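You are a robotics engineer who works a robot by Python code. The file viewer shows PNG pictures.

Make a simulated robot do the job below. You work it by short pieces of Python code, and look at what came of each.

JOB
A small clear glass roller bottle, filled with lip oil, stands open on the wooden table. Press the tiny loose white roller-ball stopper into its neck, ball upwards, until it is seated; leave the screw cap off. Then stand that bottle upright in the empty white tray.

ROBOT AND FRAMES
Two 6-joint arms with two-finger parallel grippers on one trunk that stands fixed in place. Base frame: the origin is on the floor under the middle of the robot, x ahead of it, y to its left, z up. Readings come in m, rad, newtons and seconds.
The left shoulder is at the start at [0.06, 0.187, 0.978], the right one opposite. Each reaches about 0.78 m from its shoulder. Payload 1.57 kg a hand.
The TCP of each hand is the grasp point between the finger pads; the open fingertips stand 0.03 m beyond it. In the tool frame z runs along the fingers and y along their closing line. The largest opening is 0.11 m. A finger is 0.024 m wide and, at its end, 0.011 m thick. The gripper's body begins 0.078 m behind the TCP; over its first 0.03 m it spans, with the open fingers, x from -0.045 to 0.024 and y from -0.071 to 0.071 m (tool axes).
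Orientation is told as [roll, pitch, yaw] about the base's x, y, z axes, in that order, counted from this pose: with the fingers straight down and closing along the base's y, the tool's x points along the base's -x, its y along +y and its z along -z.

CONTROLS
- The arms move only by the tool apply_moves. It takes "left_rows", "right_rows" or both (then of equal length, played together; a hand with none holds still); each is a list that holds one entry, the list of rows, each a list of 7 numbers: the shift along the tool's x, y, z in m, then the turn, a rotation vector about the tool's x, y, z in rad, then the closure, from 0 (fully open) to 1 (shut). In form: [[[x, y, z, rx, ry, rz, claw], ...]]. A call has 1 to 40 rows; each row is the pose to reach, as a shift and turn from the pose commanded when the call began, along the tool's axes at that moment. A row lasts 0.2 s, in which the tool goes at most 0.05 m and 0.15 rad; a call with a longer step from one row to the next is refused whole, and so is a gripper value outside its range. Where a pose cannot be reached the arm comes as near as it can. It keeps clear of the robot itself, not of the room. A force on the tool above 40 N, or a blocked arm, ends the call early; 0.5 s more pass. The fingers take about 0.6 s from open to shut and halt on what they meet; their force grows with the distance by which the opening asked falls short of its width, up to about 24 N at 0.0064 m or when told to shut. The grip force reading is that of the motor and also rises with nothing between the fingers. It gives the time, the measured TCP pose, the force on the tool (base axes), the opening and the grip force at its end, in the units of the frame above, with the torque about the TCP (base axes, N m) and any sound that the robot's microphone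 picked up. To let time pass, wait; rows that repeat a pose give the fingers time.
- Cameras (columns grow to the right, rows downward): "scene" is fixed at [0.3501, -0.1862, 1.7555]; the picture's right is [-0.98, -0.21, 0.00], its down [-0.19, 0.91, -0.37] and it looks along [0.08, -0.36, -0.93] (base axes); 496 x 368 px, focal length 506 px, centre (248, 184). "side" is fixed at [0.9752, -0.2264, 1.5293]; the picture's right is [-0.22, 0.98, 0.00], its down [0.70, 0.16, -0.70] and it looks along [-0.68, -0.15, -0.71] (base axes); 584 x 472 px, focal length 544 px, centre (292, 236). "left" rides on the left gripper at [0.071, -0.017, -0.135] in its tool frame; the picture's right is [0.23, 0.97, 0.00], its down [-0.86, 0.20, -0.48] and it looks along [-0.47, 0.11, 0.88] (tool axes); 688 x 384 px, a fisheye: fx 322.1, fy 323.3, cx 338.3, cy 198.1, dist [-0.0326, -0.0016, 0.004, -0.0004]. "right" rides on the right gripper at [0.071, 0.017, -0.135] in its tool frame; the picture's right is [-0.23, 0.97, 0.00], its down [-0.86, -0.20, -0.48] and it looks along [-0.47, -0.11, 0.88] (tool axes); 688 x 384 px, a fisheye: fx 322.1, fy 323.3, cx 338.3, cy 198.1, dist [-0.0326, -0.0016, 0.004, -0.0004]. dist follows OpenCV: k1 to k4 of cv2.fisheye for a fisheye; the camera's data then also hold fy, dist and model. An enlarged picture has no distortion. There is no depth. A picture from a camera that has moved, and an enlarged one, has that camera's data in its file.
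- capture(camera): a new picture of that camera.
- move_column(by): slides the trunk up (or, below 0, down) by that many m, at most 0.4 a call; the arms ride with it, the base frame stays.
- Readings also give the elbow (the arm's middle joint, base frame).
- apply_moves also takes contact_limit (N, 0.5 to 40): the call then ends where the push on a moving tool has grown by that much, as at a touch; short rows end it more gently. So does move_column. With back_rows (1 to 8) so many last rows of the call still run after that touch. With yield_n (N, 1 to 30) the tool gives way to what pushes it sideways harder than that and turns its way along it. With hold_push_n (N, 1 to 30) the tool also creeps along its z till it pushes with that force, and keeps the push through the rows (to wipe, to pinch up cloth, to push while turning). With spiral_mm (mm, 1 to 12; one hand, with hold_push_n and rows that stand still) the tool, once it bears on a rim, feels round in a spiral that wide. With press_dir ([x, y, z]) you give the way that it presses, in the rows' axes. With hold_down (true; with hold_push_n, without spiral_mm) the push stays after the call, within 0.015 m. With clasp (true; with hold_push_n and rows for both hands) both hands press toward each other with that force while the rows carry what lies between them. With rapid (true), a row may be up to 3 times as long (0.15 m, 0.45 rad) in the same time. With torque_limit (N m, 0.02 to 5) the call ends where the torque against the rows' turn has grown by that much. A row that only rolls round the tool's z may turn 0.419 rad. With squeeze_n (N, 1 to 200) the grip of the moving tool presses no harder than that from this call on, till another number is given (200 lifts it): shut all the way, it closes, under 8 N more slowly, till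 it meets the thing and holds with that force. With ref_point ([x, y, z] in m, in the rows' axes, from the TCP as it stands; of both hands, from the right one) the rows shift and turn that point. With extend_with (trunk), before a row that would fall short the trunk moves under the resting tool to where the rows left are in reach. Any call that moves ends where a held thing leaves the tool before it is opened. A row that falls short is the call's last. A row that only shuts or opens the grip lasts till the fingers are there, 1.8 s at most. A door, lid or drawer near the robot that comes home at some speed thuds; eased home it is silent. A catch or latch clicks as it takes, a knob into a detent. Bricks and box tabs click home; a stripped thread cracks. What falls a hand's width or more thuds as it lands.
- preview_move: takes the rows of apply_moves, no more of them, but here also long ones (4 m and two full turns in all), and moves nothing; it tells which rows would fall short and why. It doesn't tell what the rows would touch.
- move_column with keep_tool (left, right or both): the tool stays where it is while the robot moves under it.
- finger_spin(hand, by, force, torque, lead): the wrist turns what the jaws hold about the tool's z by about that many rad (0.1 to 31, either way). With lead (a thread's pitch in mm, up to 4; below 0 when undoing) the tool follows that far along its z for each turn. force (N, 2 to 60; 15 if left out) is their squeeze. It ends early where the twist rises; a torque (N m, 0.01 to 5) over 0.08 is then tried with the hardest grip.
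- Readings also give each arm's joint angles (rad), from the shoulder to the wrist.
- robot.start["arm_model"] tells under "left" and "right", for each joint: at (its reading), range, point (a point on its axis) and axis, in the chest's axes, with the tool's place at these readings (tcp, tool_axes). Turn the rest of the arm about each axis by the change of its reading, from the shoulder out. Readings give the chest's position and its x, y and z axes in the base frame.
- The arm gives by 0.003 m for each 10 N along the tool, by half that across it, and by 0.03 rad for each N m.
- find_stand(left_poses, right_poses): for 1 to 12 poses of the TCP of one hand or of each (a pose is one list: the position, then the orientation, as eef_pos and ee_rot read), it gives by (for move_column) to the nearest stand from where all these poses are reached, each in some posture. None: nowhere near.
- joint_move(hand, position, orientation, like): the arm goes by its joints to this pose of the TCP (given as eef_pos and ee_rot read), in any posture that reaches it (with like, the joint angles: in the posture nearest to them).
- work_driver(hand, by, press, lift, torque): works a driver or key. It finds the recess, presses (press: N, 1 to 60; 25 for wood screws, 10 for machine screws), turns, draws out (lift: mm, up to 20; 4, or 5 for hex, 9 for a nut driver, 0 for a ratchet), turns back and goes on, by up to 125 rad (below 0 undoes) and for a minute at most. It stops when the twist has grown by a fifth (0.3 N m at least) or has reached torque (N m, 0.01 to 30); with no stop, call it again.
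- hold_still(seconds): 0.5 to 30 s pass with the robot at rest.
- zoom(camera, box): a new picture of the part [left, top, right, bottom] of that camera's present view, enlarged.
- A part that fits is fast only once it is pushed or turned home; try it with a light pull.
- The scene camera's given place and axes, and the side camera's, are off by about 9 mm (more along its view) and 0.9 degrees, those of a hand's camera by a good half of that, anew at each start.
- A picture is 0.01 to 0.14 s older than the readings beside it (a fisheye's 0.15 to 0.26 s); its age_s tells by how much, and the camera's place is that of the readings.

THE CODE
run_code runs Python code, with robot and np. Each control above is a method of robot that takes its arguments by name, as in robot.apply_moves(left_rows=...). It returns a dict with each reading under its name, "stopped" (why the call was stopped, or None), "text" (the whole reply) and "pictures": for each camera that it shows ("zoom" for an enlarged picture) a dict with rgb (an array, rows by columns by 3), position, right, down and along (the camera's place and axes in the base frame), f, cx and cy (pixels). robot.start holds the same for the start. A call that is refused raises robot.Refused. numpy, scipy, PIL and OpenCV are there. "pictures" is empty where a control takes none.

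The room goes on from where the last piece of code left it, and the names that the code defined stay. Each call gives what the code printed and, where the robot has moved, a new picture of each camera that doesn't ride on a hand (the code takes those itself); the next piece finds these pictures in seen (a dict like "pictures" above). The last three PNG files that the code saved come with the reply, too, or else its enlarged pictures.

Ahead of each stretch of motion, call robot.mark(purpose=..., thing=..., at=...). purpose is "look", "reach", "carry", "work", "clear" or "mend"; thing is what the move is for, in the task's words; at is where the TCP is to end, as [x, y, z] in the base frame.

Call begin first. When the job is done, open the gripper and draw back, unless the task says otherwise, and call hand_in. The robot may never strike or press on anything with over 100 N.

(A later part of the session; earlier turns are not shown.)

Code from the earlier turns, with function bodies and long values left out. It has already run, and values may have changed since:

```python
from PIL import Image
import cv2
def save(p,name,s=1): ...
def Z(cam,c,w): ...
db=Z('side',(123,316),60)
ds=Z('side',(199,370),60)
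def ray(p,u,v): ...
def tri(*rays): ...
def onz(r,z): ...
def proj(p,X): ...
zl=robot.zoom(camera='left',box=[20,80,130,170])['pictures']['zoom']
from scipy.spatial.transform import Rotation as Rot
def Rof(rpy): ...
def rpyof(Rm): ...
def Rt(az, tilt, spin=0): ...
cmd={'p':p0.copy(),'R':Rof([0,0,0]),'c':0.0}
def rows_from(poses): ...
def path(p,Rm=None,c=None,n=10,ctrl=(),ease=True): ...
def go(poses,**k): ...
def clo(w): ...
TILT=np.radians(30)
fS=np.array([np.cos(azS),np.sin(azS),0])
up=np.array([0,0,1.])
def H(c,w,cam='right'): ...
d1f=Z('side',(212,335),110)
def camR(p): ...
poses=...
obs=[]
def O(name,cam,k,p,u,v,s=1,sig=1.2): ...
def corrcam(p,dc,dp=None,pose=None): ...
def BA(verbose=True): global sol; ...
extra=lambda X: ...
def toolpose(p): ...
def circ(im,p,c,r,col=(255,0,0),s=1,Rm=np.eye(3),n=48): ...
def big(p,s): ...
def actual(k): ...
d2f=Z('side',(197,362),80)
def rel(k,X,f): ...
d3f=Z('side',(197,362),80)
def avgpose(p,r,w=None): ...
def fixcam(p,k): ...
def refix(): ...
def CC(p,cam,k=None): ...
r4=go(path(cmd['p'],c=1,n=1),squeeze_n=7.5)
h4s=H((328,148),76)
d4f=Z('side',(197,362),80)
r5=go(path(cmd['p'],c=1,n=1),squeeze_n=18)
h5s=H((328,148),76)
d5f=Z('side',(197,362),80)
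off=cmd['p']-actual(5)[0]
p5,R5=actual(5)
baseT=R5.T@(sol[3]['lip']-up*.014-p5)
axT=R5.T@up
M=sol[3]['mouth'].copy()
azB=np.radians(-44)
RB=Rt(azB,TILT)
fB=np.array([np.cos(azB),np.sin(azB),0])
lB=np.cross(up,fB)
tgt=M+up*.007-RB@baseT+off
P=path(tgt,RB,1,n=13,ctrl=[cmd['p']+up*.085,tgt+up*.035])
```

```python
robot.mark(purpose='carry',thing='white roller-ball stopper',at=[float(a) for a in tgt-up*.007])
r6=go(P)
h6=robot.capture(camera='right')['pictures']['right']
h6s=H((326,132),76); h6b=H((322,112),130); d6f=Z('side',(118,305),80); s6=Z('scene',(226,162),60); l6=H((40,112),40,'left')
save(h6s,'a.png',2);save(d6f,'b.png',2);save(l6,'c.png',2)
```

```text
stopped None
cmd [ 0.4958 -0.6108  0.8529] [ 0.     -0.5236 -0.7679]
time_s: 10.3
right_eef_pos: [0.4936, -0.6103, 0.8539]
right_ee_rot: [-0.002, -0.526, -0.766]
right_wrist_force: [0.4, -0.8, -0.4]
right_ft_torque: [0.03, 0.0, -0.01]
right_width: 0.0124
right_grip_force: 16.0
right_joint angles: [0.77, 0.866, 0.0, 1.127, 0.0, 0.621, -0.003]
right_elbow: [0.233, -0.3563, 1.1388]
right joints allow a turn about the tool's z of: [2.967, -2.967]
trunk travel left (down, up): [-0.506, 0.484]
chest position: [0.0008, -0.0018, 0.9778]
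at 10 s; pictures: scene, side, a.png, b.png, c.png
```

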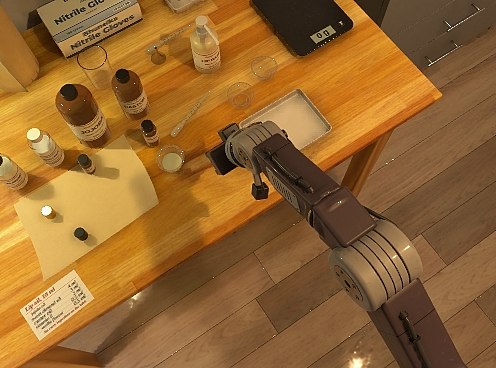

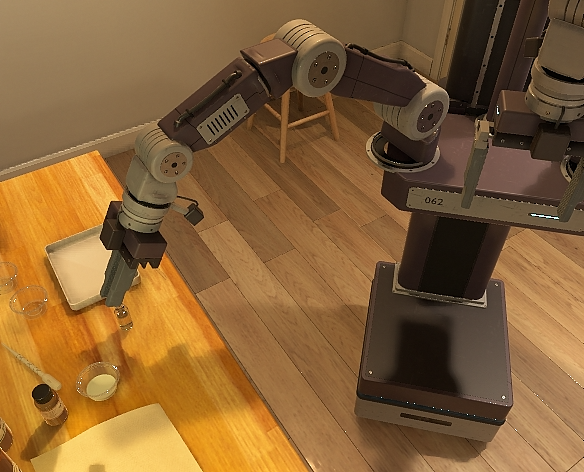

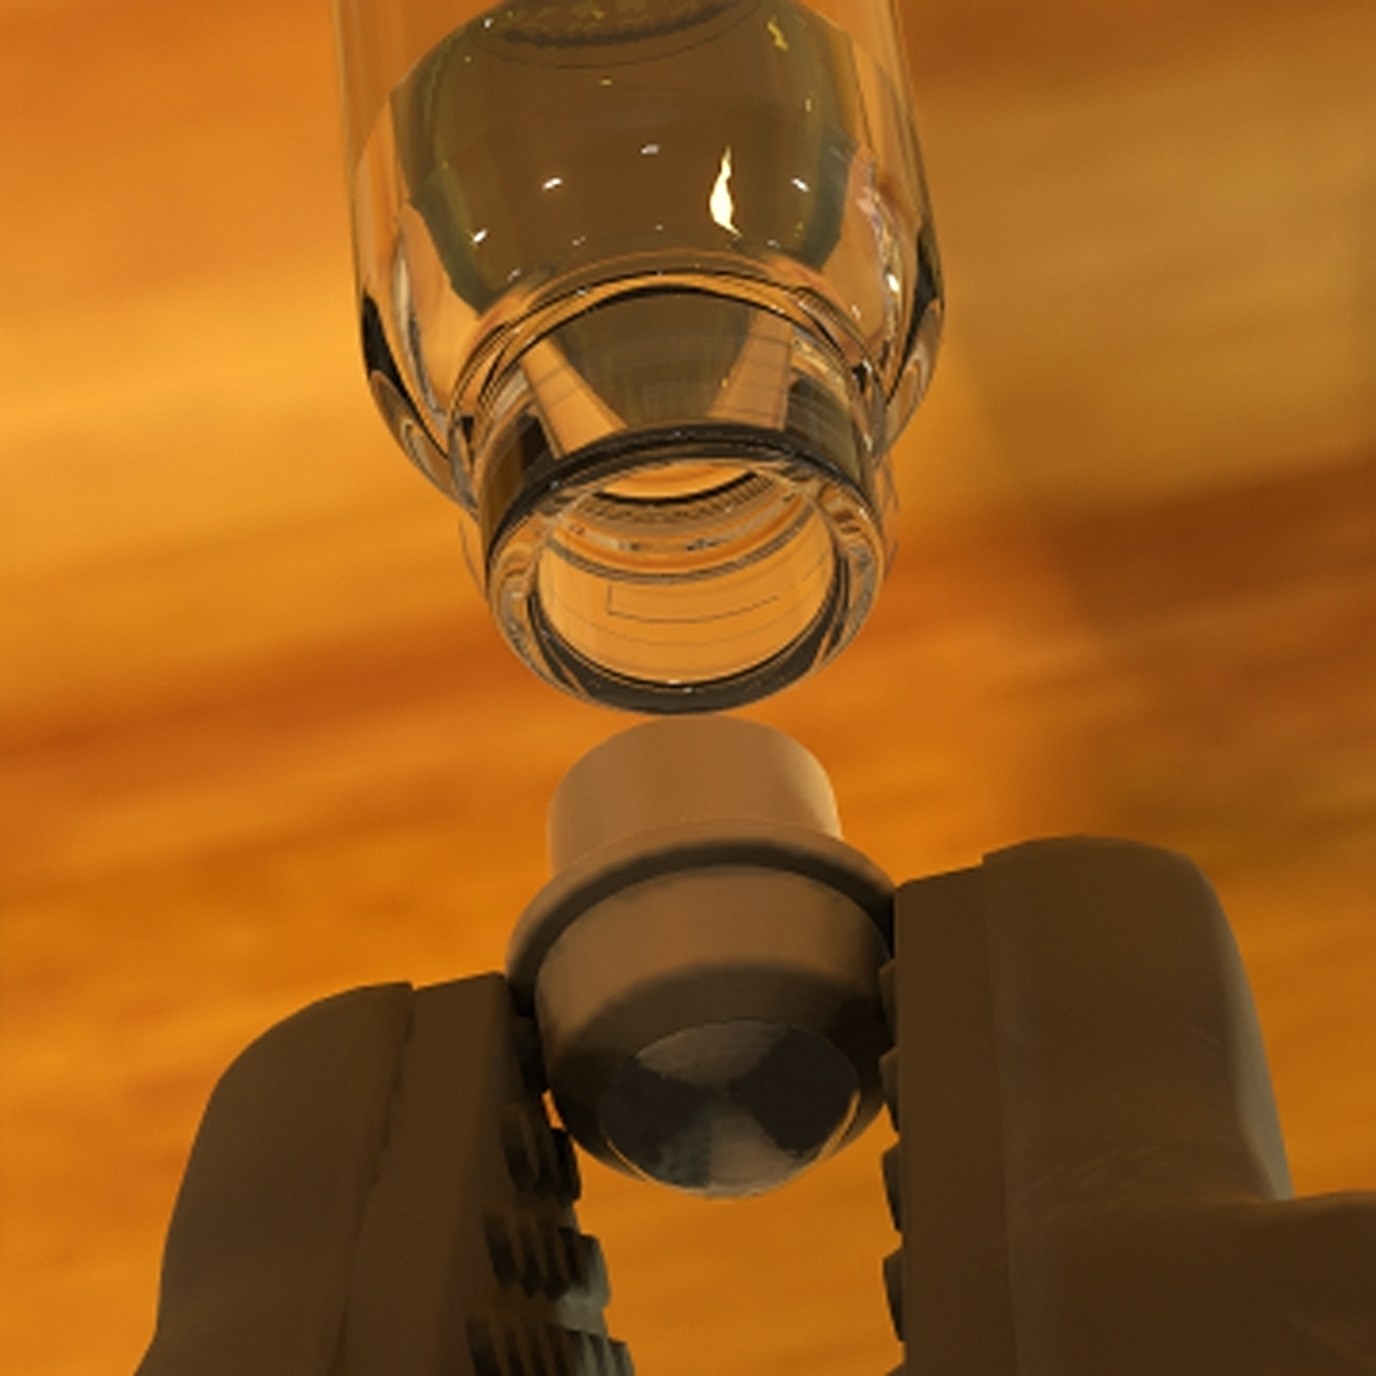

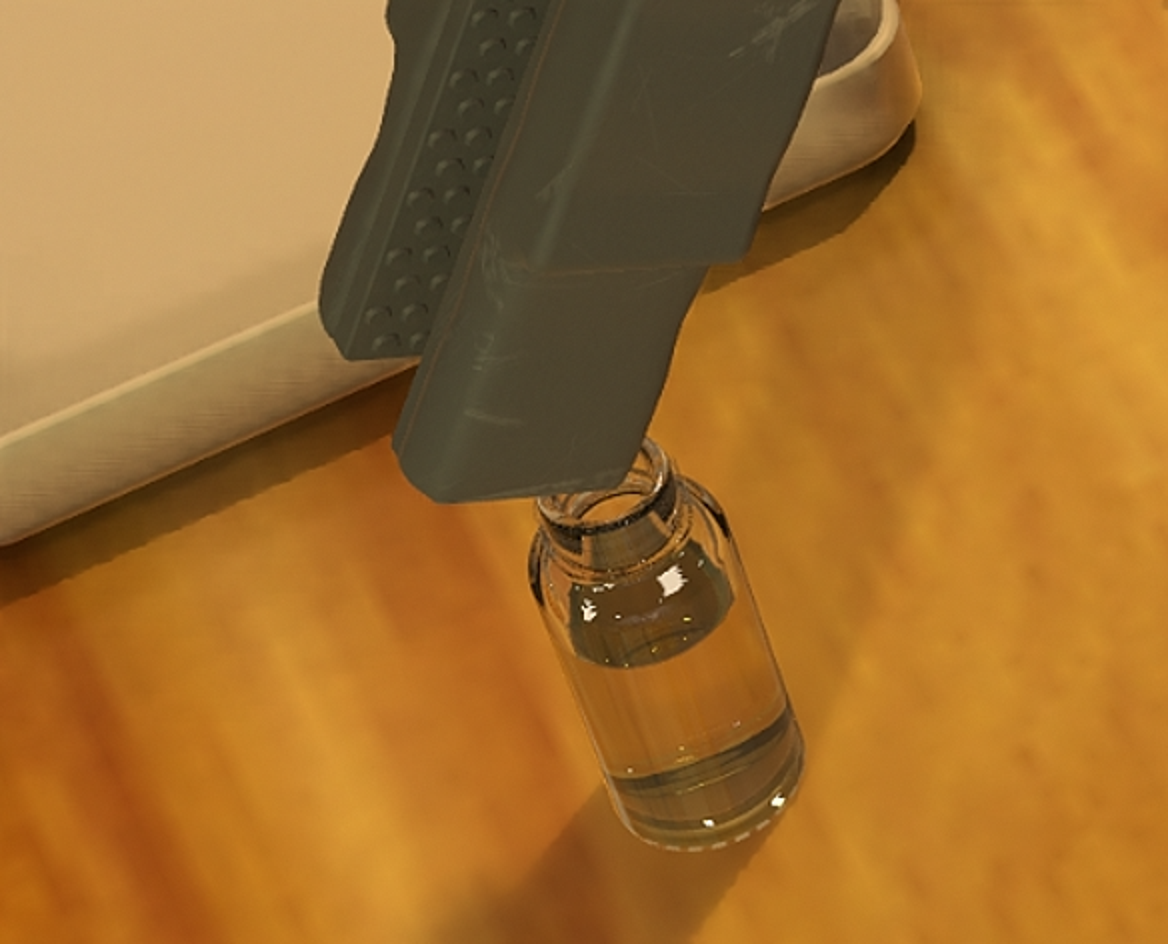

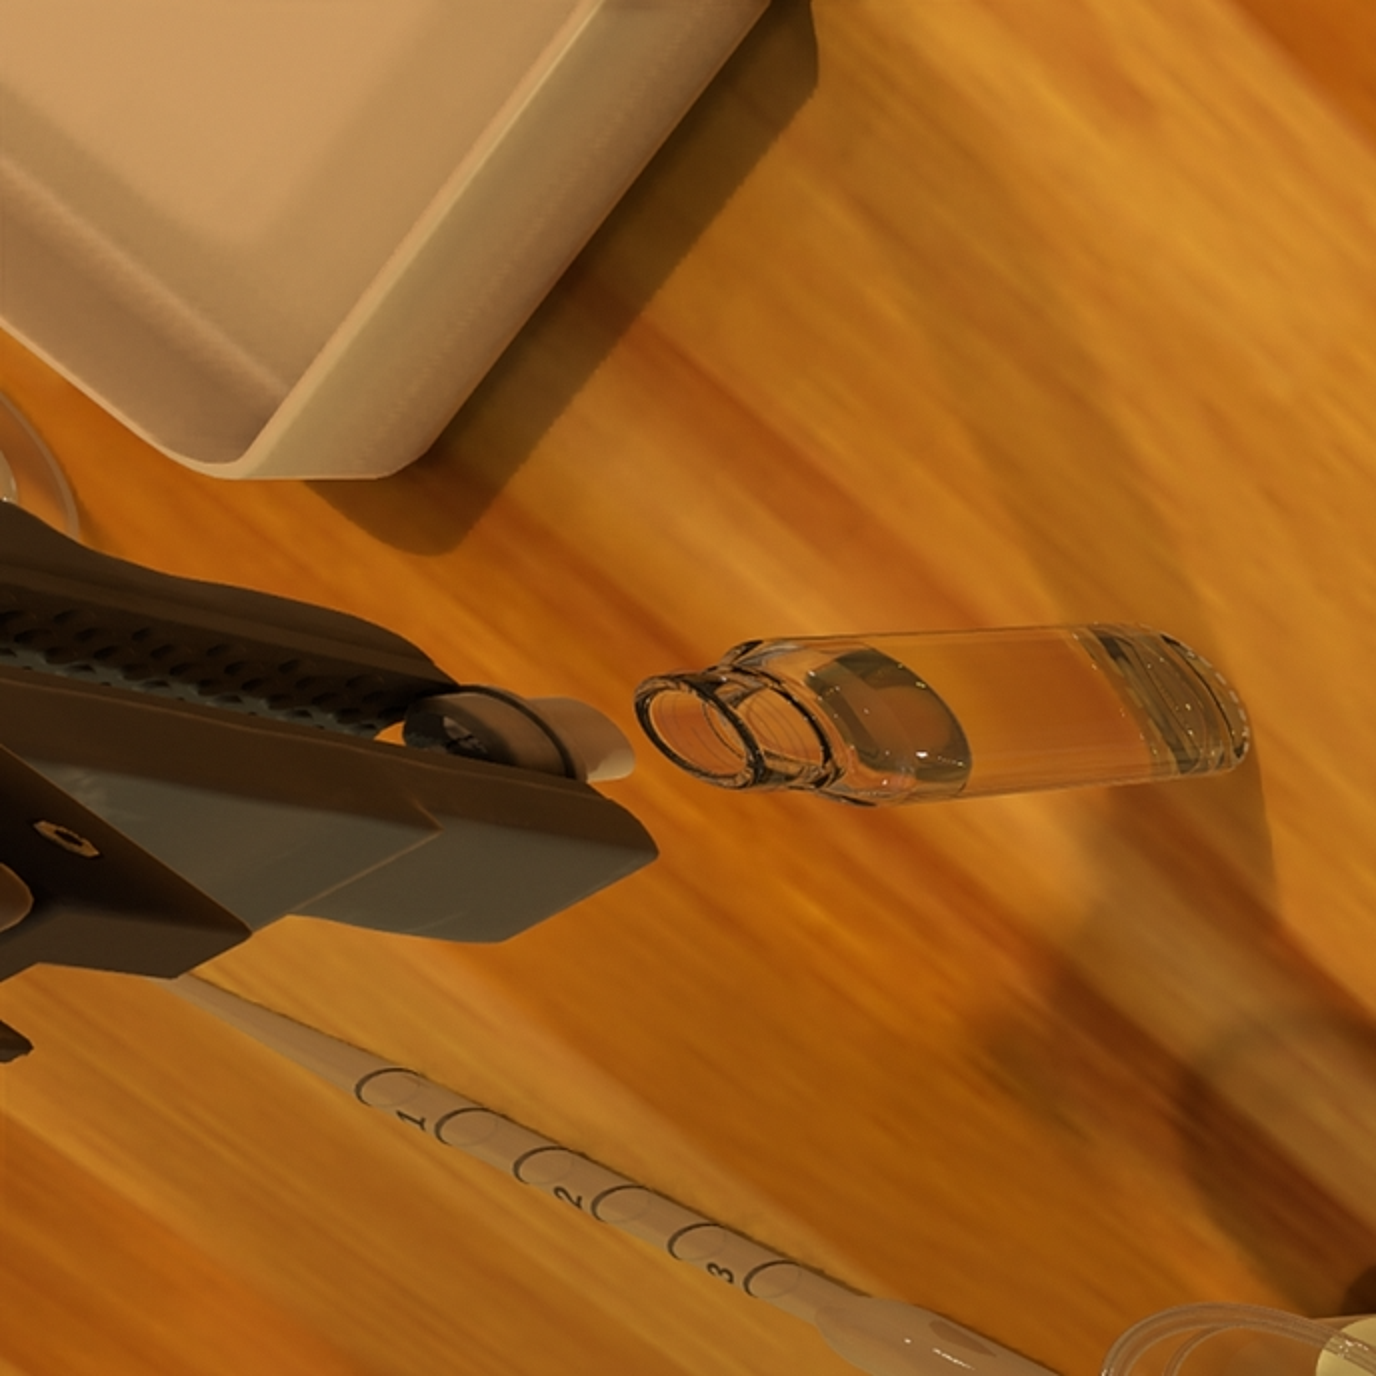

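```python
poses[2]=poses[2][:2]+(.0271,);poses[3]=poses[3][:2]+(.0190,);poses[5]=poses[5][:2]+(.0128,)
poses[6]=avgpose(h6s,r6,.0128)
O('mouth','right',6,h6s,687,570,2,sig=1.5);O((6,1,-1),'right',6,h6s,502,972,2);O((6,1,1),'right',6,h6s,896,886,2)
O((6,-1,-1),'side',None,d6f,346,359,2);O((6,-1,1),'side',None,d6f,391,445,2)
refix();BA()
p5,R5=actual(5); baseT=R5.T@(sol[3]['lip']-up*.014-p5); axT=R5.T@up
M=sol[3]['mouth'].copy()
def flz(d): return np.array([d@fB,d@lB,d[2]])*1000
p6,R6=actual(6); b6=p6+R6@baseT; print('base-mouth',flz(b6-M),'axis',flz(R6@axT), 'off',cmd['p']-p6)
def drawstop(im,q,b,ax,s):
    Q=Rot.align_vectors([ax],[up])[0].as_matrix()
    for z,r,col in ((0,.0052,(255,0,0)),(.0068,.0072,(0,255,0)),(.014,.0046,(255,0,255))): circ(im,q,b+ax*z,r,col,s,Q)
q=CC(h6s,'right',6);im=big(q,2);drawstop(im,q,b6,R6@axT,2);circ(im,q,M,.0075,(0,255,255),2);circ(im,q,M,.0056,(0,255,255),2);Image.fromarray(im[300:1250,350:1050]).save('a.png')
q=dict(l6);q.update({k:zl[k] for k in('position','right','down','along')});q=CC(q,'left','L');im=big(q,6);drawstop(im,q,b6,R6@axT,6);circ(im,q,M,.0075,(0,255,255),6);circ(im,q,M,.0056,(0,255,255),6);Image.fromarray(im[1900:2550,1150:2550]).save('b.png')
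q=CC(db,'side');im=big(q,6);circ(im,q,M,.0075,(0,255,255),6);circ(im,q,M,.0056,(0,255,255),6);Image.fromarray(im[500:1200,1150:2050]).save('c.png')
```

```text
cost 45.8699830484914
('mouth', 'right', 1) [ 1.1601 -1.4483]
('lip', 'side', None) [1.3357 0.8033]
('lip', 'left', 'L') [-1.3184  0.3991]
((3, -1, -1), 'side', None) [-1.3005 -0.2056]
((5, 1, 1), 'right', 5) [-1.3323  0.0308]
((5, -1, -1), 'side', None) [1.1898 1.7462]
{'scene': array([-0.005 , -0.0059, -0.0141,  0.002 , -0.0048,  0.0186]), 'side': array([ 0.0054,  0.0021, -0.001 ,  0.0005,  0.0073,  0.0047]), 'left': array([-0.0024, -0.0005, -0.0028,  0.0027, -0.0009, -0.0003]), 'right': array([ 0.0025,  0.005 , -0.0052, -0.002 ,  0.0068, -0.0003])}
{0: array([-0.0002,  0.0004,  0.0001, -0.    , -0.0001, -0.0003]), 1: array([ 0.0002, -0.0003, -0.0013,  0.0005,  0.0002, -0.0005]), 'L': array([ 0.    , -0.0002, -0.    , -0.0002,  0.0003, -0.    ]), 2: array([-0.0005,  0.0007, -0.0001,  0.0006, -0.    ,  0.0007]), 3: array([ 0.0001, -0.0004,  0.0008, -0.0002,  0.    ,  0.0005]), 5: array([-0.0003,  0.0005,  0.0001,  0.0001, -0.0003, -0.0007]), 6: array([ 0.0006, -0.0007,  0.0004, -0.0007, -0.0001,  0.0002])}
[0.0116 0.0007 0.0302]
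c1 [ 0.7585 -0.3318  0.7497] [0.0011 0.0005 0.0009]
c2 [ 0.6998 -0.2839  0.7496] [0.001  0.0005 0.0009]
c3 [ 0.78   -0.1847  0.7497] [0.0012 0.0008 0.0009]
c4 [ 0.8395 -0.2328  0.7497] [0.0013 0.0008 0.001 ]
d1 [ 0.37   -0.9809  0.7679] [0.0011 0.0023 0.0015]
d2 [ 0.353  -0.9637  0.7679] [0.001  0.0023 0.0015]
d3 [ 0.3104 -1.0062  0.7678] [0.0011 0.0025 0.0015]
d4 [ 0.327  -1.0226  0.7678] [0.0011 0.0025 0.0015]
lip [ 0.5593 -0.4597  0.7631] [0.0003 0.0003 0.0004]
mouth [ 0.4993 -0.6128  0.8057] [0.0003 0.0004 0.0005]
pap1 [ 0.624  -0.5044  0.7496] [0.0004 0.0004 0.0006]
pap2 [ 0.8109 -0.2961  0.7522] [0.0013 0.0007 0.0012]
tc [ 0.0434 -0.8907  0.7471] [0.0026 0.0039 0.0042]
base-mouth [ 1.5779 -0.9908  9.4224] axis [ -3.6815   2.5001 999.9901] off [ 0.0007 -0.0004 -0.0013]
at 10 s; pictures: a.png, b.png, c.png
```

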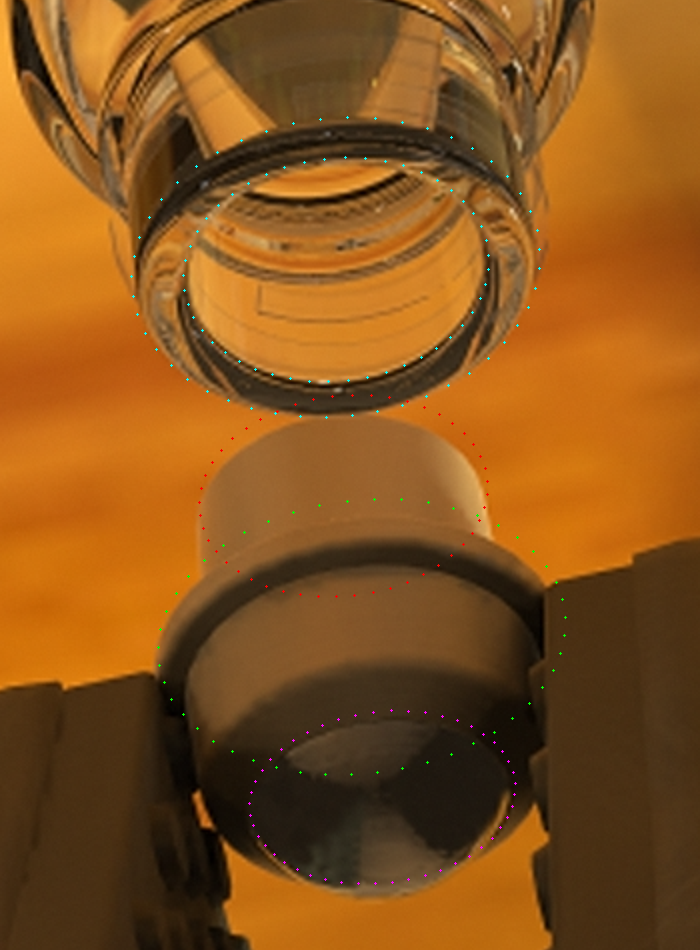

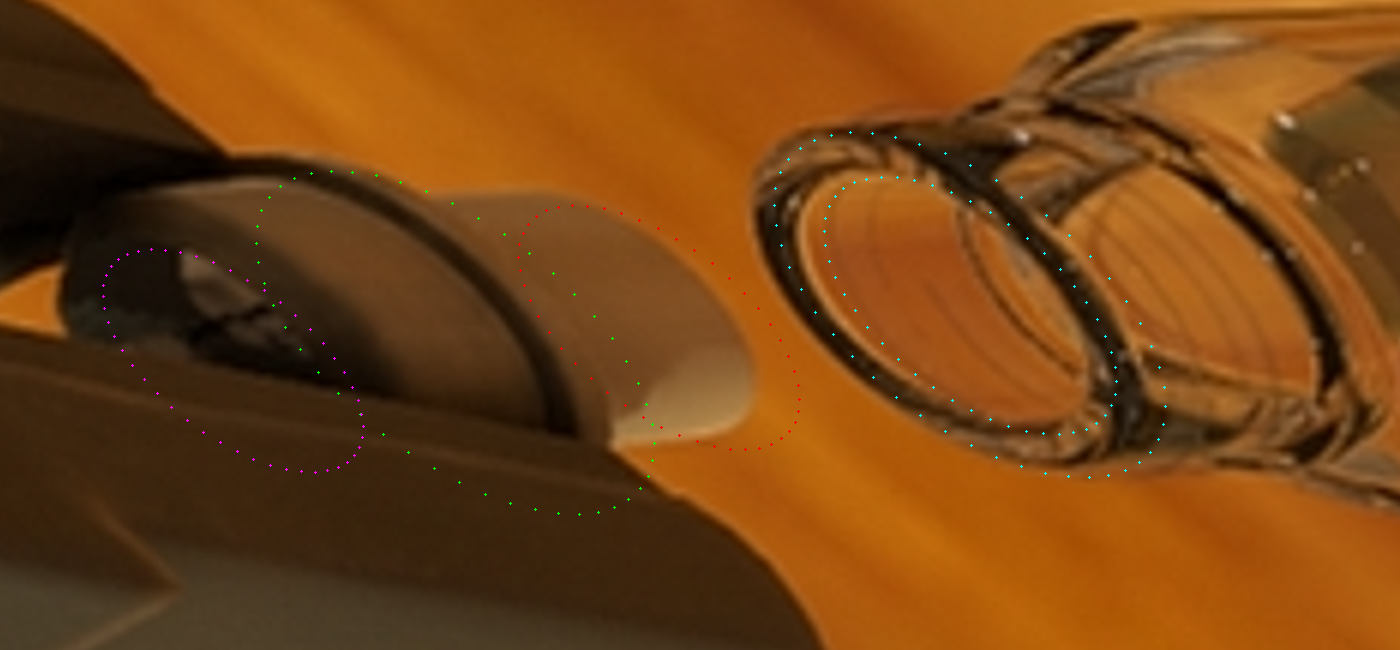

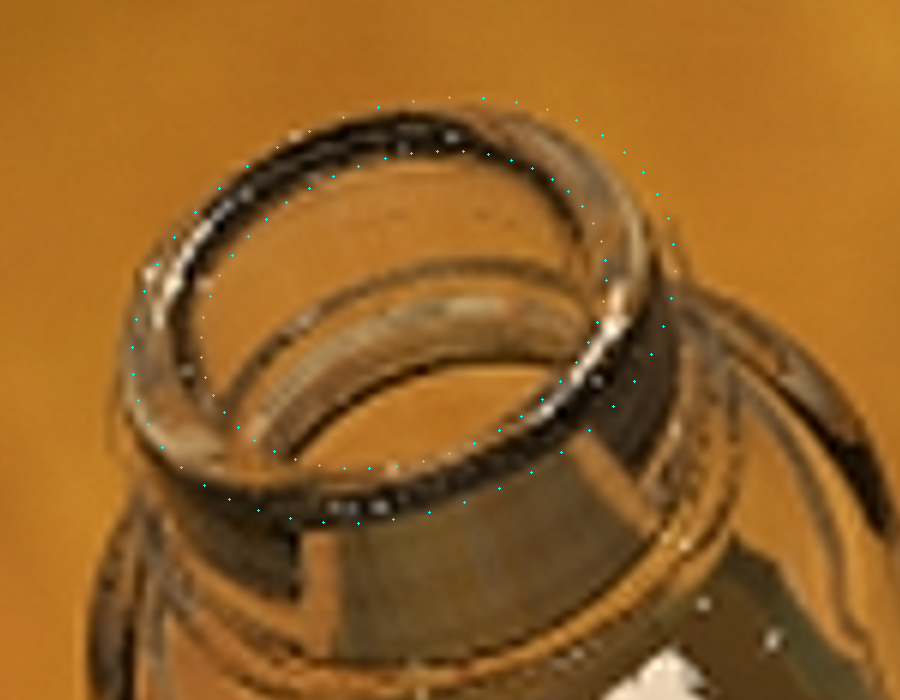

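```python
def warp(src,dst):
    k=dst['f']/src['f'];A=np.array([[k,0,dst['cx']-k*src['cx']],[0,k,dst['cy']-k*src['cy']]])
    return cv2.warpAffine(src['rgb'],A,dst['rgb'].shape[1::-1],flags=cv2.INTER_CUBIC)
def reg(src,dst,box):
    a=cv2.cvtColor(warp(src,dst),cv2.COLOR_RGB2GRAY).astype('f');b=cv2.cvtColor(dst['rgb'],cv2.COLOR_RGB2GRAY).astype('f')
    hp=lambda i:cv2.GaussianBlur(np.log(i+10),(0,0),1)-cv2.GaussianBlur(np.log(i+10),(0,0),4)
    a,b=[cv2.resize(hp(i),None,fx=4,fy=4,interpolation=cv2.INTER_CUBIC) for i in(a,b)]
    l,t,r,bo=[4*v for v in box];m=cv2.matchTemplate(b[t-24:bo+24,l-24:r+24],a[t:bo,l:r],cv2.TM_CCOEFF_NORMED)
    _,v,_,loc=cv2.minMaxLoc(m);return (np.array(loc)-24)/4,round(v,2)
print('db->d6f',reg(db,d6f,(260,258,410,430)))
print('ds->d2f',reg(ds,d2f,(272,265,296,315)))
print('d2f->d3f',reg(d2f,d3f,(520,95,575,280)),reg(d2f,d3f,(270,275,283,305)))
print('d2f->d4f',reg(d2f,d4f,(520,95,575,280)))
print('d2f->d5f',reg(d2f,d5f,(520,95,575,280)),reg(d2f,d5f,(10,10,160,300)))
print('ds->d1f',reg(ds,d1f,(198,392,252,450)))
a=np.concatenate([big(d,4)[850:1550,650:1400] for d in(d3f,d5f)]+[big(d6f,4)[500:1200,620:1420]],1);Image.fromarray((a*1.5).clip(0,255).astype('uint8')).save('a.png')
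```

```text
db->d6f (array([-0.25, -0.25]), 0.97)
ds->d2f (array([0.5, 1. ]), 0.53)
d2f->d3f (array([0., 0.]), 1.0) (array([0.  , 0.25]), 0.91)
d2f->d4f (array([0., 0.]), 1.0)
d2f->d5f (array([0., 0.]), 1.0) (array([0., 0.]), 0.9)
ds->d1f (array([-0.5,  0. ]), 0.75)
at 10 s; pictures: none, as the robot has not moved
```

```python
def fpt(k,sx,sy):
    p,Rm=actual(k);fg=sol[2];return p+Rm@[sx*fg[0],sy*(poses[k][2]/2+fg[1]),fg[2]]
def patch(q,X,h=16,s=10,g=1.6):
    uv=proj(q,X);A=np.array([[s,0,s*(h-uv[0])],[0,s,s*(h-uv[1])]],float)
    im=(cv2.warpAffine(q['rgb'],A,(2*h*s,2*h*s),flags=cv2.INTER_CUBIC)*g).clip(0,255).astype('uint8')
    cv2.drawMarker(im,(h*s,h*s),(255,0,0),cv2.MARKER_CROSS,20,1);return im
rows=[np.concatenate([patch(CC(d,'side'),fpt(k,-1,sy)) for k,d in((2,d2f),(3,d3f),(5,d5f),(6,d6f))],1) for sy in(-1,1)]
Image.fromarray(np.concatenate(rows,0)).save('a.png')
```

```text
at 10 s; pictures: a.png
```

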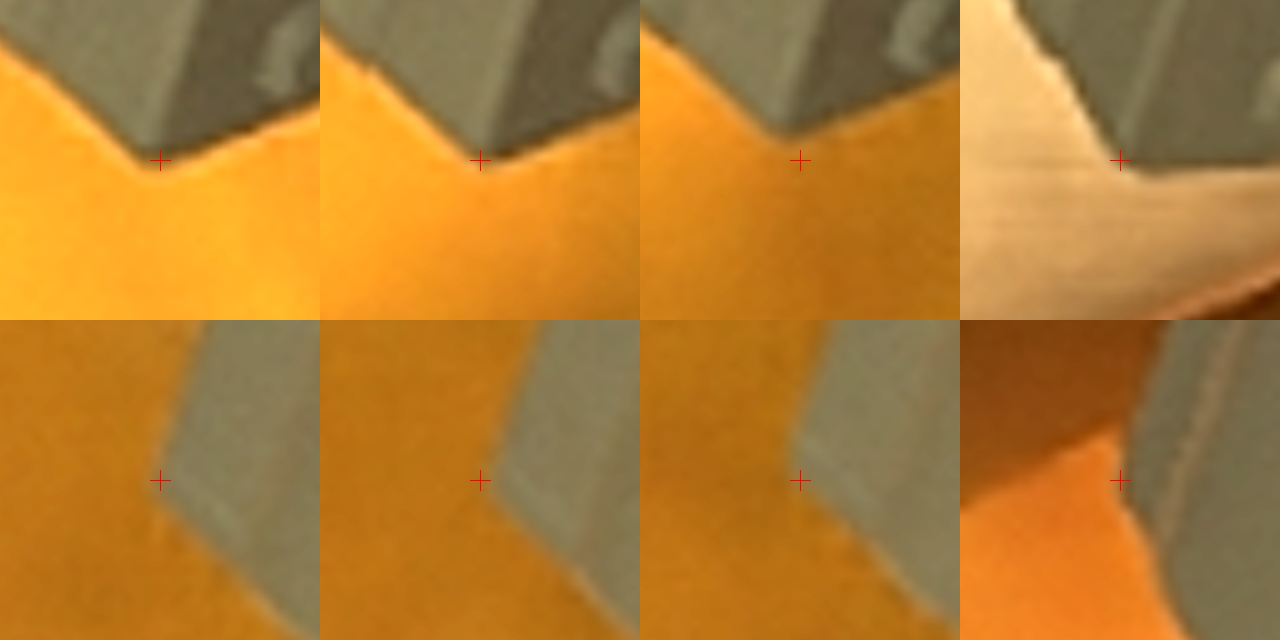

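```python
obs[:]=[o for o in obs if not (o[2]==5 or (isinstance(o[0],tuple) and o[0][0]==5) or o[:2]==('mouth','side'))]
poses[4]=avgpose(h4s,r4,.0136)
O('lip','right',4,h4s,693,831,2,sig=1.2);O((4,1,-1),'right',4,h4s,455,705,2);O((4,1,1),'right',4,h4s,875,611,2)
O((4,-1,-1),'side',None,d4f,433,606,2);O((4,-1,1),'side',None,d4f,522,692,2)
O('mouth','side',None,db,390+1150,311+500,6,sig=.6)
refix();BA()
p4,R4=actual(4); print(rel(4,sol[3]['lip'],fS))
LH=.0135
baseT=R4.T@(sol[3]['lip']-up*LH-p4); axT=R4.T@up
M=sol[3]['mouth'].copy()
p6,R6=actual(6); b6=p6+R6@baseT; print('base-mouth',flz(b6-M),'axis',flz(R6@axT), 'cmd-actual',flz(cmd['p']+RB@baseT-b6), 'pose4', flz(np.array([ 0.555,-0.4584,0.7891])-p4))
```

```text
cost 42.370332718947715
('mouth', 'right', 1) [ 1.0096 -1.362 ]
((0, -1, -1), 'right', 0) [ 0.0928 -1.4789]
((1, 1, -1), 'side', None) [-0.1483  1.3228]
('lip', 'side', None) [1.5249 1.0797]
{'scene': array([-0.0049, -0.0066, -0.0146,  0.0014, -0.0049,  0.0187]), 'side': array([ 0.0047,  0.0012, -0.0008, -0.0005,  0.0081,  0.0049]), 'left': array([-0.0023, -0.0005, -0.0029,  0.0028, -0.0009, -0.0004]), 'right': array([ 0.0025,  0.0051, -0.0051, -0.0017,  0.0067, -0.0002])}
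{0: array([-0.0001,  0.0005,  0.    , -0.0002, -0.0001, -0.0005]), 1: array([ 0.0002, -0.0003, -0.0013,  0.0006,  0.0002, -0.0006]), 'L': array([-0.    , -0.0003, -0.    , -0.0002,  0.0003, -0.    ]), 2: array([-0.0006,  0.0007, -0.0001,  0.0006, -0.0001,  0.0006]), 3: array([ 0.0001, -0.0004,  0.0008, -0.0002, -0.    ,  0.0003]), 5: array([-0.,  0.,  0., -0.,  0., -0.]), 6: array([ 0.0006, -0.0008,  0.0004, -0.0008, -0.    ,  0.0003]), 4: array([-0.0002,  0.0006,  0.0001,  0.0002,  0.0001, -0.    ])}
[0.0115 0.0007 0.0302]
c1 [ 0.7588 -0.3318  0.7496] [0.0011 0.0005 0.0009]
c2 [ 0.7    -0.2839  0.7496] [0.001  0.0005 0.0009]
c3 [ 0.7803 -0.1846  0.7496] [0.0012 0.0008 0.0009]
c4 [ 0.8399 -0.2328  0.7497] [0.0013 0.0008 0.001 ]
d1 [ 0.37   -0.9811  0.7677] [0.001  0.0023 0.0014]
d2 [ 0.3529 -0.9639  0.7678] [0.001  0.0023 0.0014]
d3 [ 0.3103 -1.0065  0.7676] [0.0011 0.0024 0.0014]
d4 [ 0.3269 -1.0228  0.7676] [0.0011 0.0025 0.0015]
lip [ 0.5593 -0.4597  0.7632] [0.0003 0.0003 0.0004]
mouth [ 0.4993 -0.6131  0.8056] [0.0003 0.0004 0.0005]
pap1 [ 0.624  -0.5045  0.7497] [0.0004 0.0004 0.0006]
pap2 [ 0.8112 -0.2961  0.7521] [0.0013 0.0007 0.0012]
tc [ 0.0432 -0.8908  0.7469] [0.0026 0.0039 0.0042]
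(array([ 0.5583, -0.4592,  0.7562]), array([0.0012, 0.0001, 0.007 ]))
base-mouth [ 1.407  -1.0911 10.1541] axis [ -2.6504   2.0083 999.9945] cmd-actual [ 0.7301  0.3576 -1.3848] pose4 [ 1.9905 -0.4525  0.9543]
at 10 s; pictures: none, as the robot has not moved
```

```python
P=path(cmd['p']-fB*.0014+lB*.0010-up*.006,n=3);P.append(P[-1])
r7=go(P)
h7s=H((326,132),76); d7f=Z('side',(118,305),80); l7=H((40,112),40,'left')
save(h7s,'a.png',2);save(d7f,'b.png',2);Image.fromarray(big(l7,6)[1900:2550,1150:2550]).save('c.png')
```

```text
stopped None
cmd [ 0.4955 -0.6091  0.8469] [ 0.     -0.5236 -0.7679]
time_s: 11.2
right_eef_pos: [0.4948, -0.6081, 0.8471]
right_ee_rot: [-0.003, -0.524, -0.767]
right_wrist_force: [0.0, -0.2, -0.7]
right_ft_torque: [0.0, -0.02, 0.0]
right_width: 0.0124
right_grip_force: 15.4
right_joint angles: [0.768, 0.867, 0.0, 1.148, -0.002, 0.6, 0.0]
right_elbow: [0.2319, -0.356, 1.137]
right joints allow a turn about the tool's z of: [2.967, -2.967]
trunk travel left (down, up): [-0.506, 0.484]
chest position: [0.0009, -0.0018, 0.9778]
at 11 s; pictures: scene, side, a.png, b.png, c.png
```

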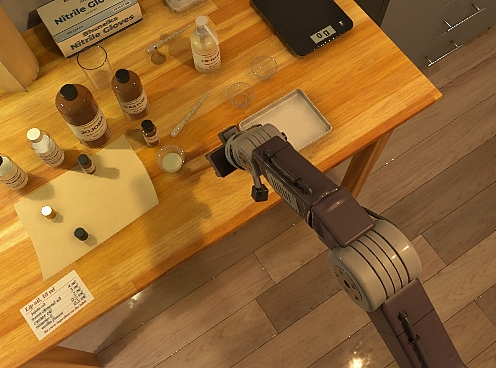

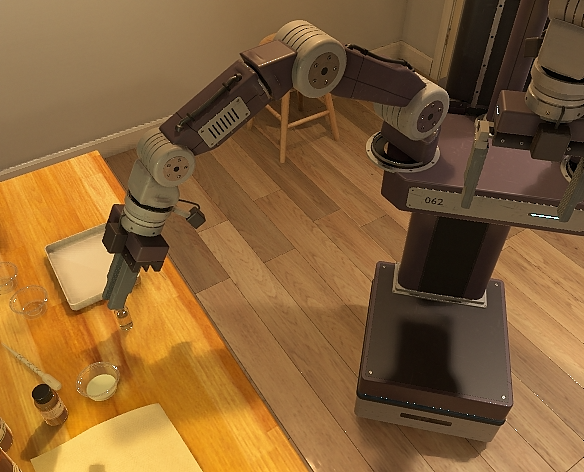

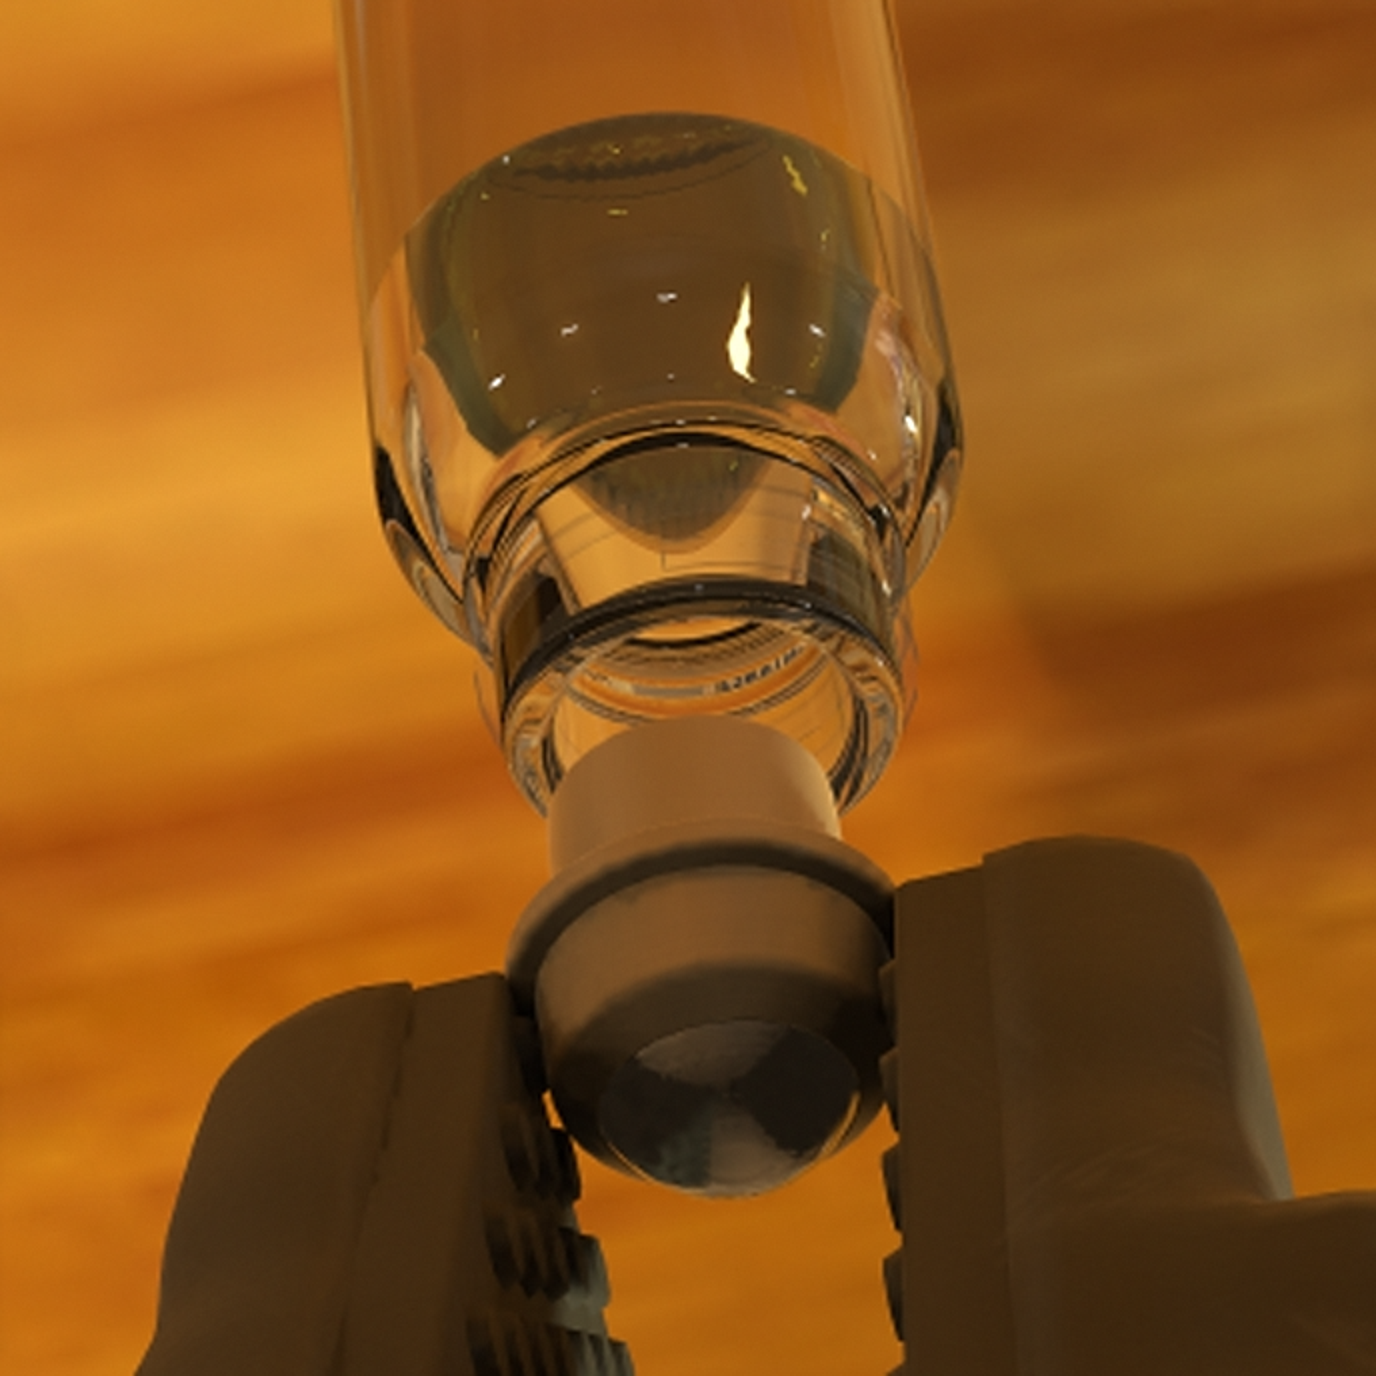

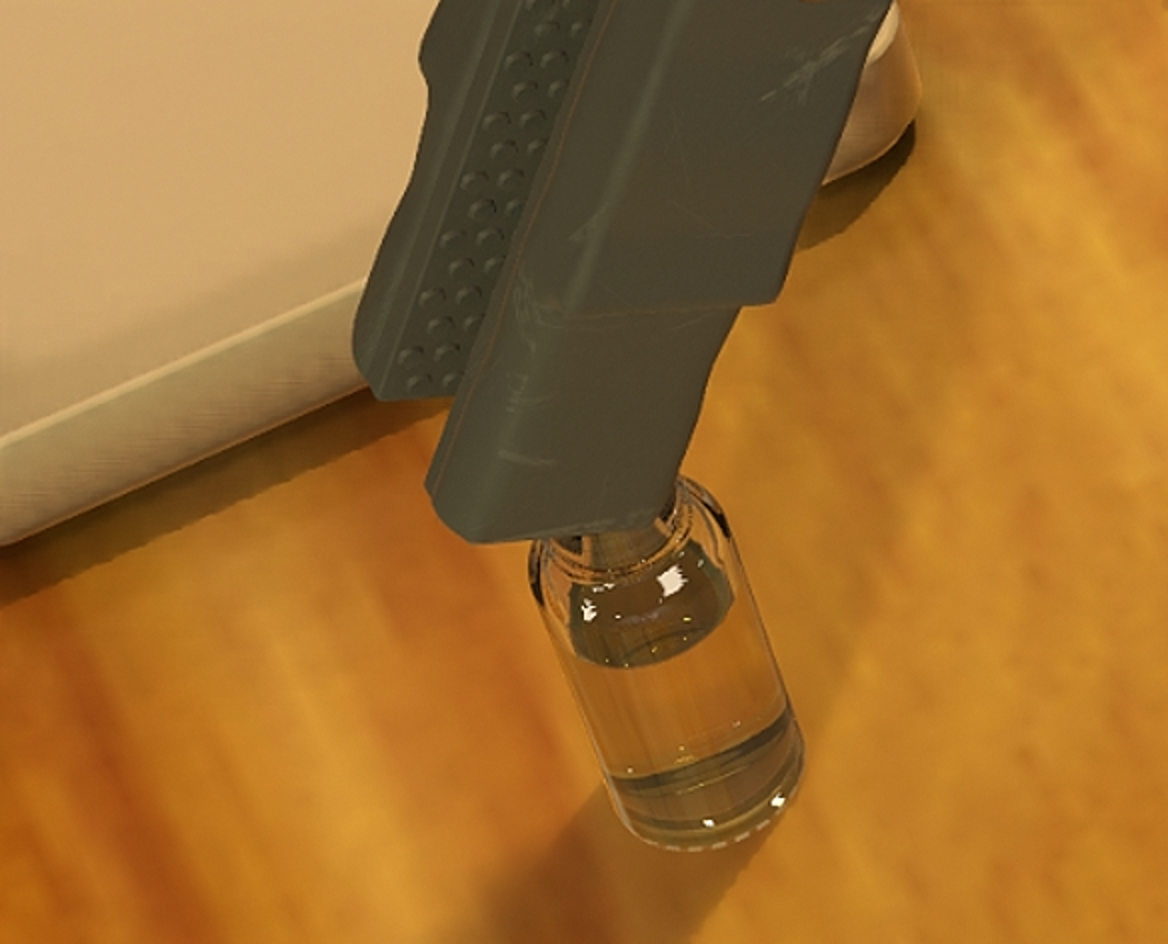

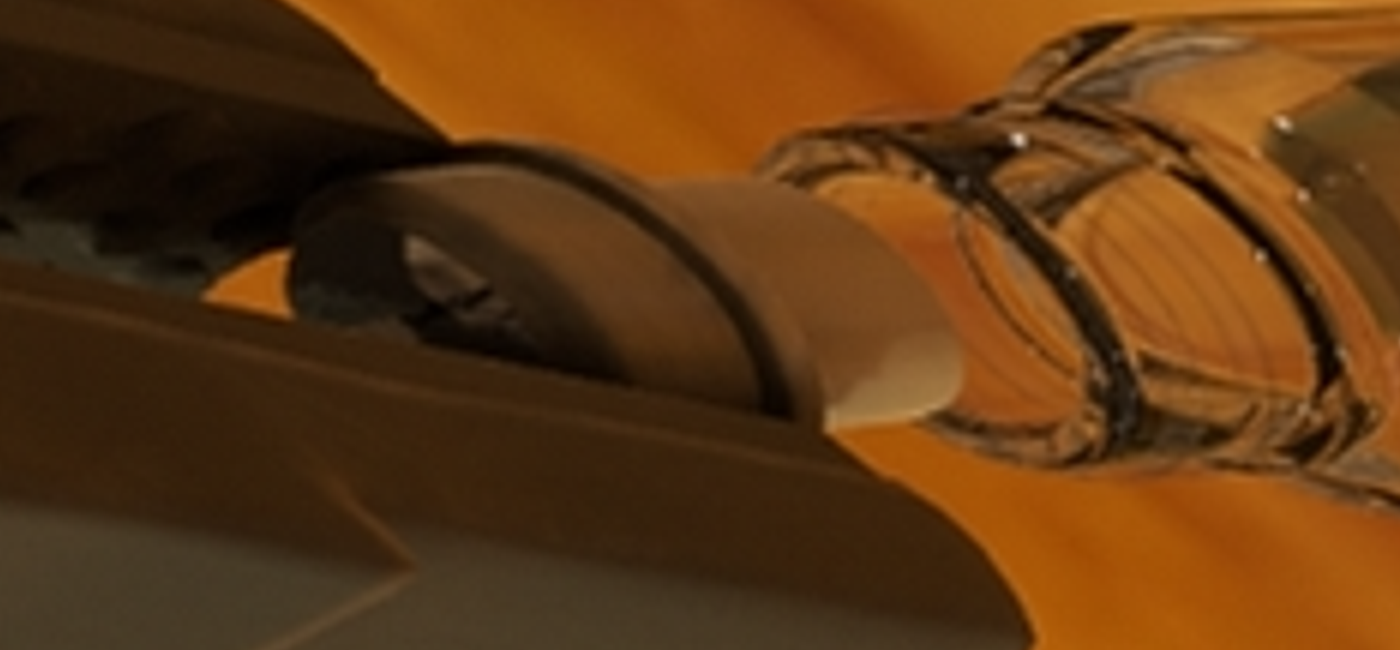

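```python
poses[7]=avgpose(h7s,r7,.0128)
O('mouth','right',7,h7s,705,720,2,sig=1.5);O((7,1,-1),'right',7,h7s,502,972,2);O((7,1,1),'right',7,h7s,896,886,2)
O((7,-1,-1),'side',None,d7f,379,400,2);O((7,-1,1),'side',None,d7f,424,486,2)
refix();BA(False)
def report(k):
    global baseT,axT,M
    p4,R4=actual(4);baseT=R4.T@(sol[3]['lip']-up*LH-p4); axT=R4.T@up;M=sol[3]['mouth'].copy()
    p,Rm=actual(k); b=p+Rm@baseT; print('base-mouth',flz(b-M),'axis',flz(Rm@axT), 'cmd-actual',flz(cmd['p']+RB@baseT-b))
report(6);report(7)
```

```text
cost 69.25382593696023
c1 [ 0.7584 -0.332   0.7499] [0.0011 0.0005 0.0009]
c2 [ 0.6997 -0.2841  0.7499] [0.001  0.0005 0.0009]
c3 [ 0.7799 -0.185   0.7499] [0.0012 0.0008 0.0009]
c4 [ 0.8394 -0.2331  0.75  ] [0.0013 0.0008 0.001 ]
d1 [ 0.3702 -0.9798  0.7676] [0.001  0.0023 0.0014]
d2 [ 0.3532 -0.9626  0.7677] [0.001  0.0022 0.0014]
d3 [ 0.3106 -1.0051  0.7675] [0.0011 0.0024 0.0014]
d4 [ 0.3272 -1.0214  0.7675] [0.0011 0.0025 0.0014]
lip [ 0.5593 -0.4596  0.7633] [0.0003 0.0003 0.0004]
mouth [ 0.4994 -0.6125  0.8056] [0.0003 0.0003 0.0004]
pap1 [ 0.6239 -0.5043  0.7498] [0.0004 0.0004 0.0005]
pap2 [ 0.8107 -0.2963  0.7524] [0.0013 0.0007 0.0012]
tc [ 0.0441 -0.8893  0.747 ] [0.0025 0.0038 0.0042]
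base-mouth [ 1.4302 -1.1753 10.1706] axis [ -2.3923   1.1853 999.9964] cmd-actual [-0.3145  1.0278 -7.2605]
base-mouth [ 0.2224 -0.6965  3.5775] axis [ -1.4572   3.2939 999.9935] cmd-actual [ 0.8932  0.549  -0.6674]
at 11 s; pictures: none, as the robot has not moved
```

```python
BA();print(poses[6][0],poses[7][0],toolpose(h6s)[0],toolpose(h7s)[0],rpyof(poses[6][1]),rpyof(poses[7][1]))
```

```text
cost 69.25382593696023
('mouth', 'right', 1) [ 1.277  -1.5227]
((0, -1, -1), 'right', 0) [-0.4814 -2.3407]
((1, 1, -1), 'side', None) [-0.6109  1.5871]
('lip', 'left', 'L') [-1.3808  0.4   ]
((3, 1, -1), 'side', None) [-1.5688 -0.6764]
('mouth', 'side', None) [1.8592 1.4251]
('mouth', 'right', 7) [-1.7742  2.6205]
((7, -1, -1), 'side', None) [-2.6363 -2.2869]
((7, -1, 1), 'side', None) [-1.9332 -2.3933]
{'scene': array([-0.0047, -0.0065, -0.0126,  0.0012, -0.0053,  0.0192]), 'side': array([ 0.0038, -0.0002, -0.0004, -0.0023,  0.0094,  0.0052]), 'left': array([-0.0028, -0.0006, -0.0022,  0.0024, -0.0009, -0.0001]), 'right': array([ 0.0025,  0.0051, -0.0048, -0.0019,  0.0069,  0.    ])}
{0: array([-0.    ,  0.0007, -0.0002,  0.0001, -0.0002, -0.0003]), 1: array([ 0.0002, -0.0001, -0.0013,  0.0009,  0.0003, -0.0008]), 'L': array([-0.    , -0.0003,  0.    , -0.0001,  0.0003, -0.0001]), 2: array([-0.0006,  0.0008, -0.0001,  0.0009, -0.0001,  0.0005]), 3: array([ 0.    , -0.0003,  0.0008, -0.    ,  0.    ,  0.0001]), 5: array([-0., -0.,  0., -0.,  0.,  0.]), 6: array([ 0.0005, -0.0003,  0.0003, -0.    , -0.0004, -0.0002]), 4: array([-0.0002,  0.0007,  0.    ,  0.0002,  0.    , -0.0001]), 7: array([ 0.0002, -0.0012,  0.0003, -0.0017,  0.0012,  0.0012])}
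[0.0114 0.0007 0.0303]
c1 [ 0.7584 -0.332   0.7499] [0.0011 0.0005 0.0009]
c2 [ 0.6997 -0.2841  0.7499] [0.001  0.0005 0.0009]
c3 [ 0.7799 -0.185   0.7499] [0.0012 0.0008 0.0009]
c4 [ 0.8394 -0.2331  0.75  ] [0.0013 0.0008 0.001 ]
d1 [ 0.3702 -0.9798  0.7676] [0.001  0.0023 0.0014]
d2 [ 0.3532 -0.9626  0.7677] [0.001  0.0022 0.0014]
d3 [ 0.3106 -1.0051  0.7675] [0.0011 0.0024 0.0014]
d4 [ 0.3272 -1.0214  0.7675] [0.0011 0.0025 0.0014]
lip [ 0.5593 -0.4596  0.7633] [0.0003 0.0003 0.0004]
mouth [ 0.4994 -0.6125  0.8056] [0.0003 0.0003 0.0004]
pap1 [ 0.6239 -0.5043  0.7498] [0.0004 0.0004 0.0005]
pap2 [ 0.8107 -0.2963  0.7524] [0.0013 0.0007 0.0012]
tc [ 0.0441 -0.8893  0.747 ] [0.0025 0.0038 0.0042]
[ 0.4945 -0.6097  0.8538] [ 0.4944 -0.6075  0.8472] [ 0.4953 -0.6091  0.8537] [ 0.4939 -0.607   0.8473] [-0.0022 -0.5253 -0.7652] [-0.002  -0.5244 -0.7669]
at 11 s; pictures: none, as the robot has not moved
```

```python
r8=robot.hold_still(seconds=0.5);print(r8['right_eef_pos'],r8['right_ee_rot'],r8.get('right_mean force'),r8['right_wrist_force'])
h8s=H((326,132),76); d8f=Z('side',(118,305),80); l8=H((40,112),40,'left')
print(h7s['age_s'],d7f['age_s'],l7['age_s'])
save(h8s,'a.png',2);save(d8f,'b.png',2);Image.fromarray(big(l8,6)[1900:2550,1150:2550]).save('c.png')
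```

```text
[0.4947, -0.6081, 0.8473] [-0.003, -0.524, -0.767] [-0.11, 0.27, 0.03] [-0.2, 0.2, -0.5]
0.251 0.095 0.212
at 12 s; pictures: scene, side, a.png, b.png, c.png
```

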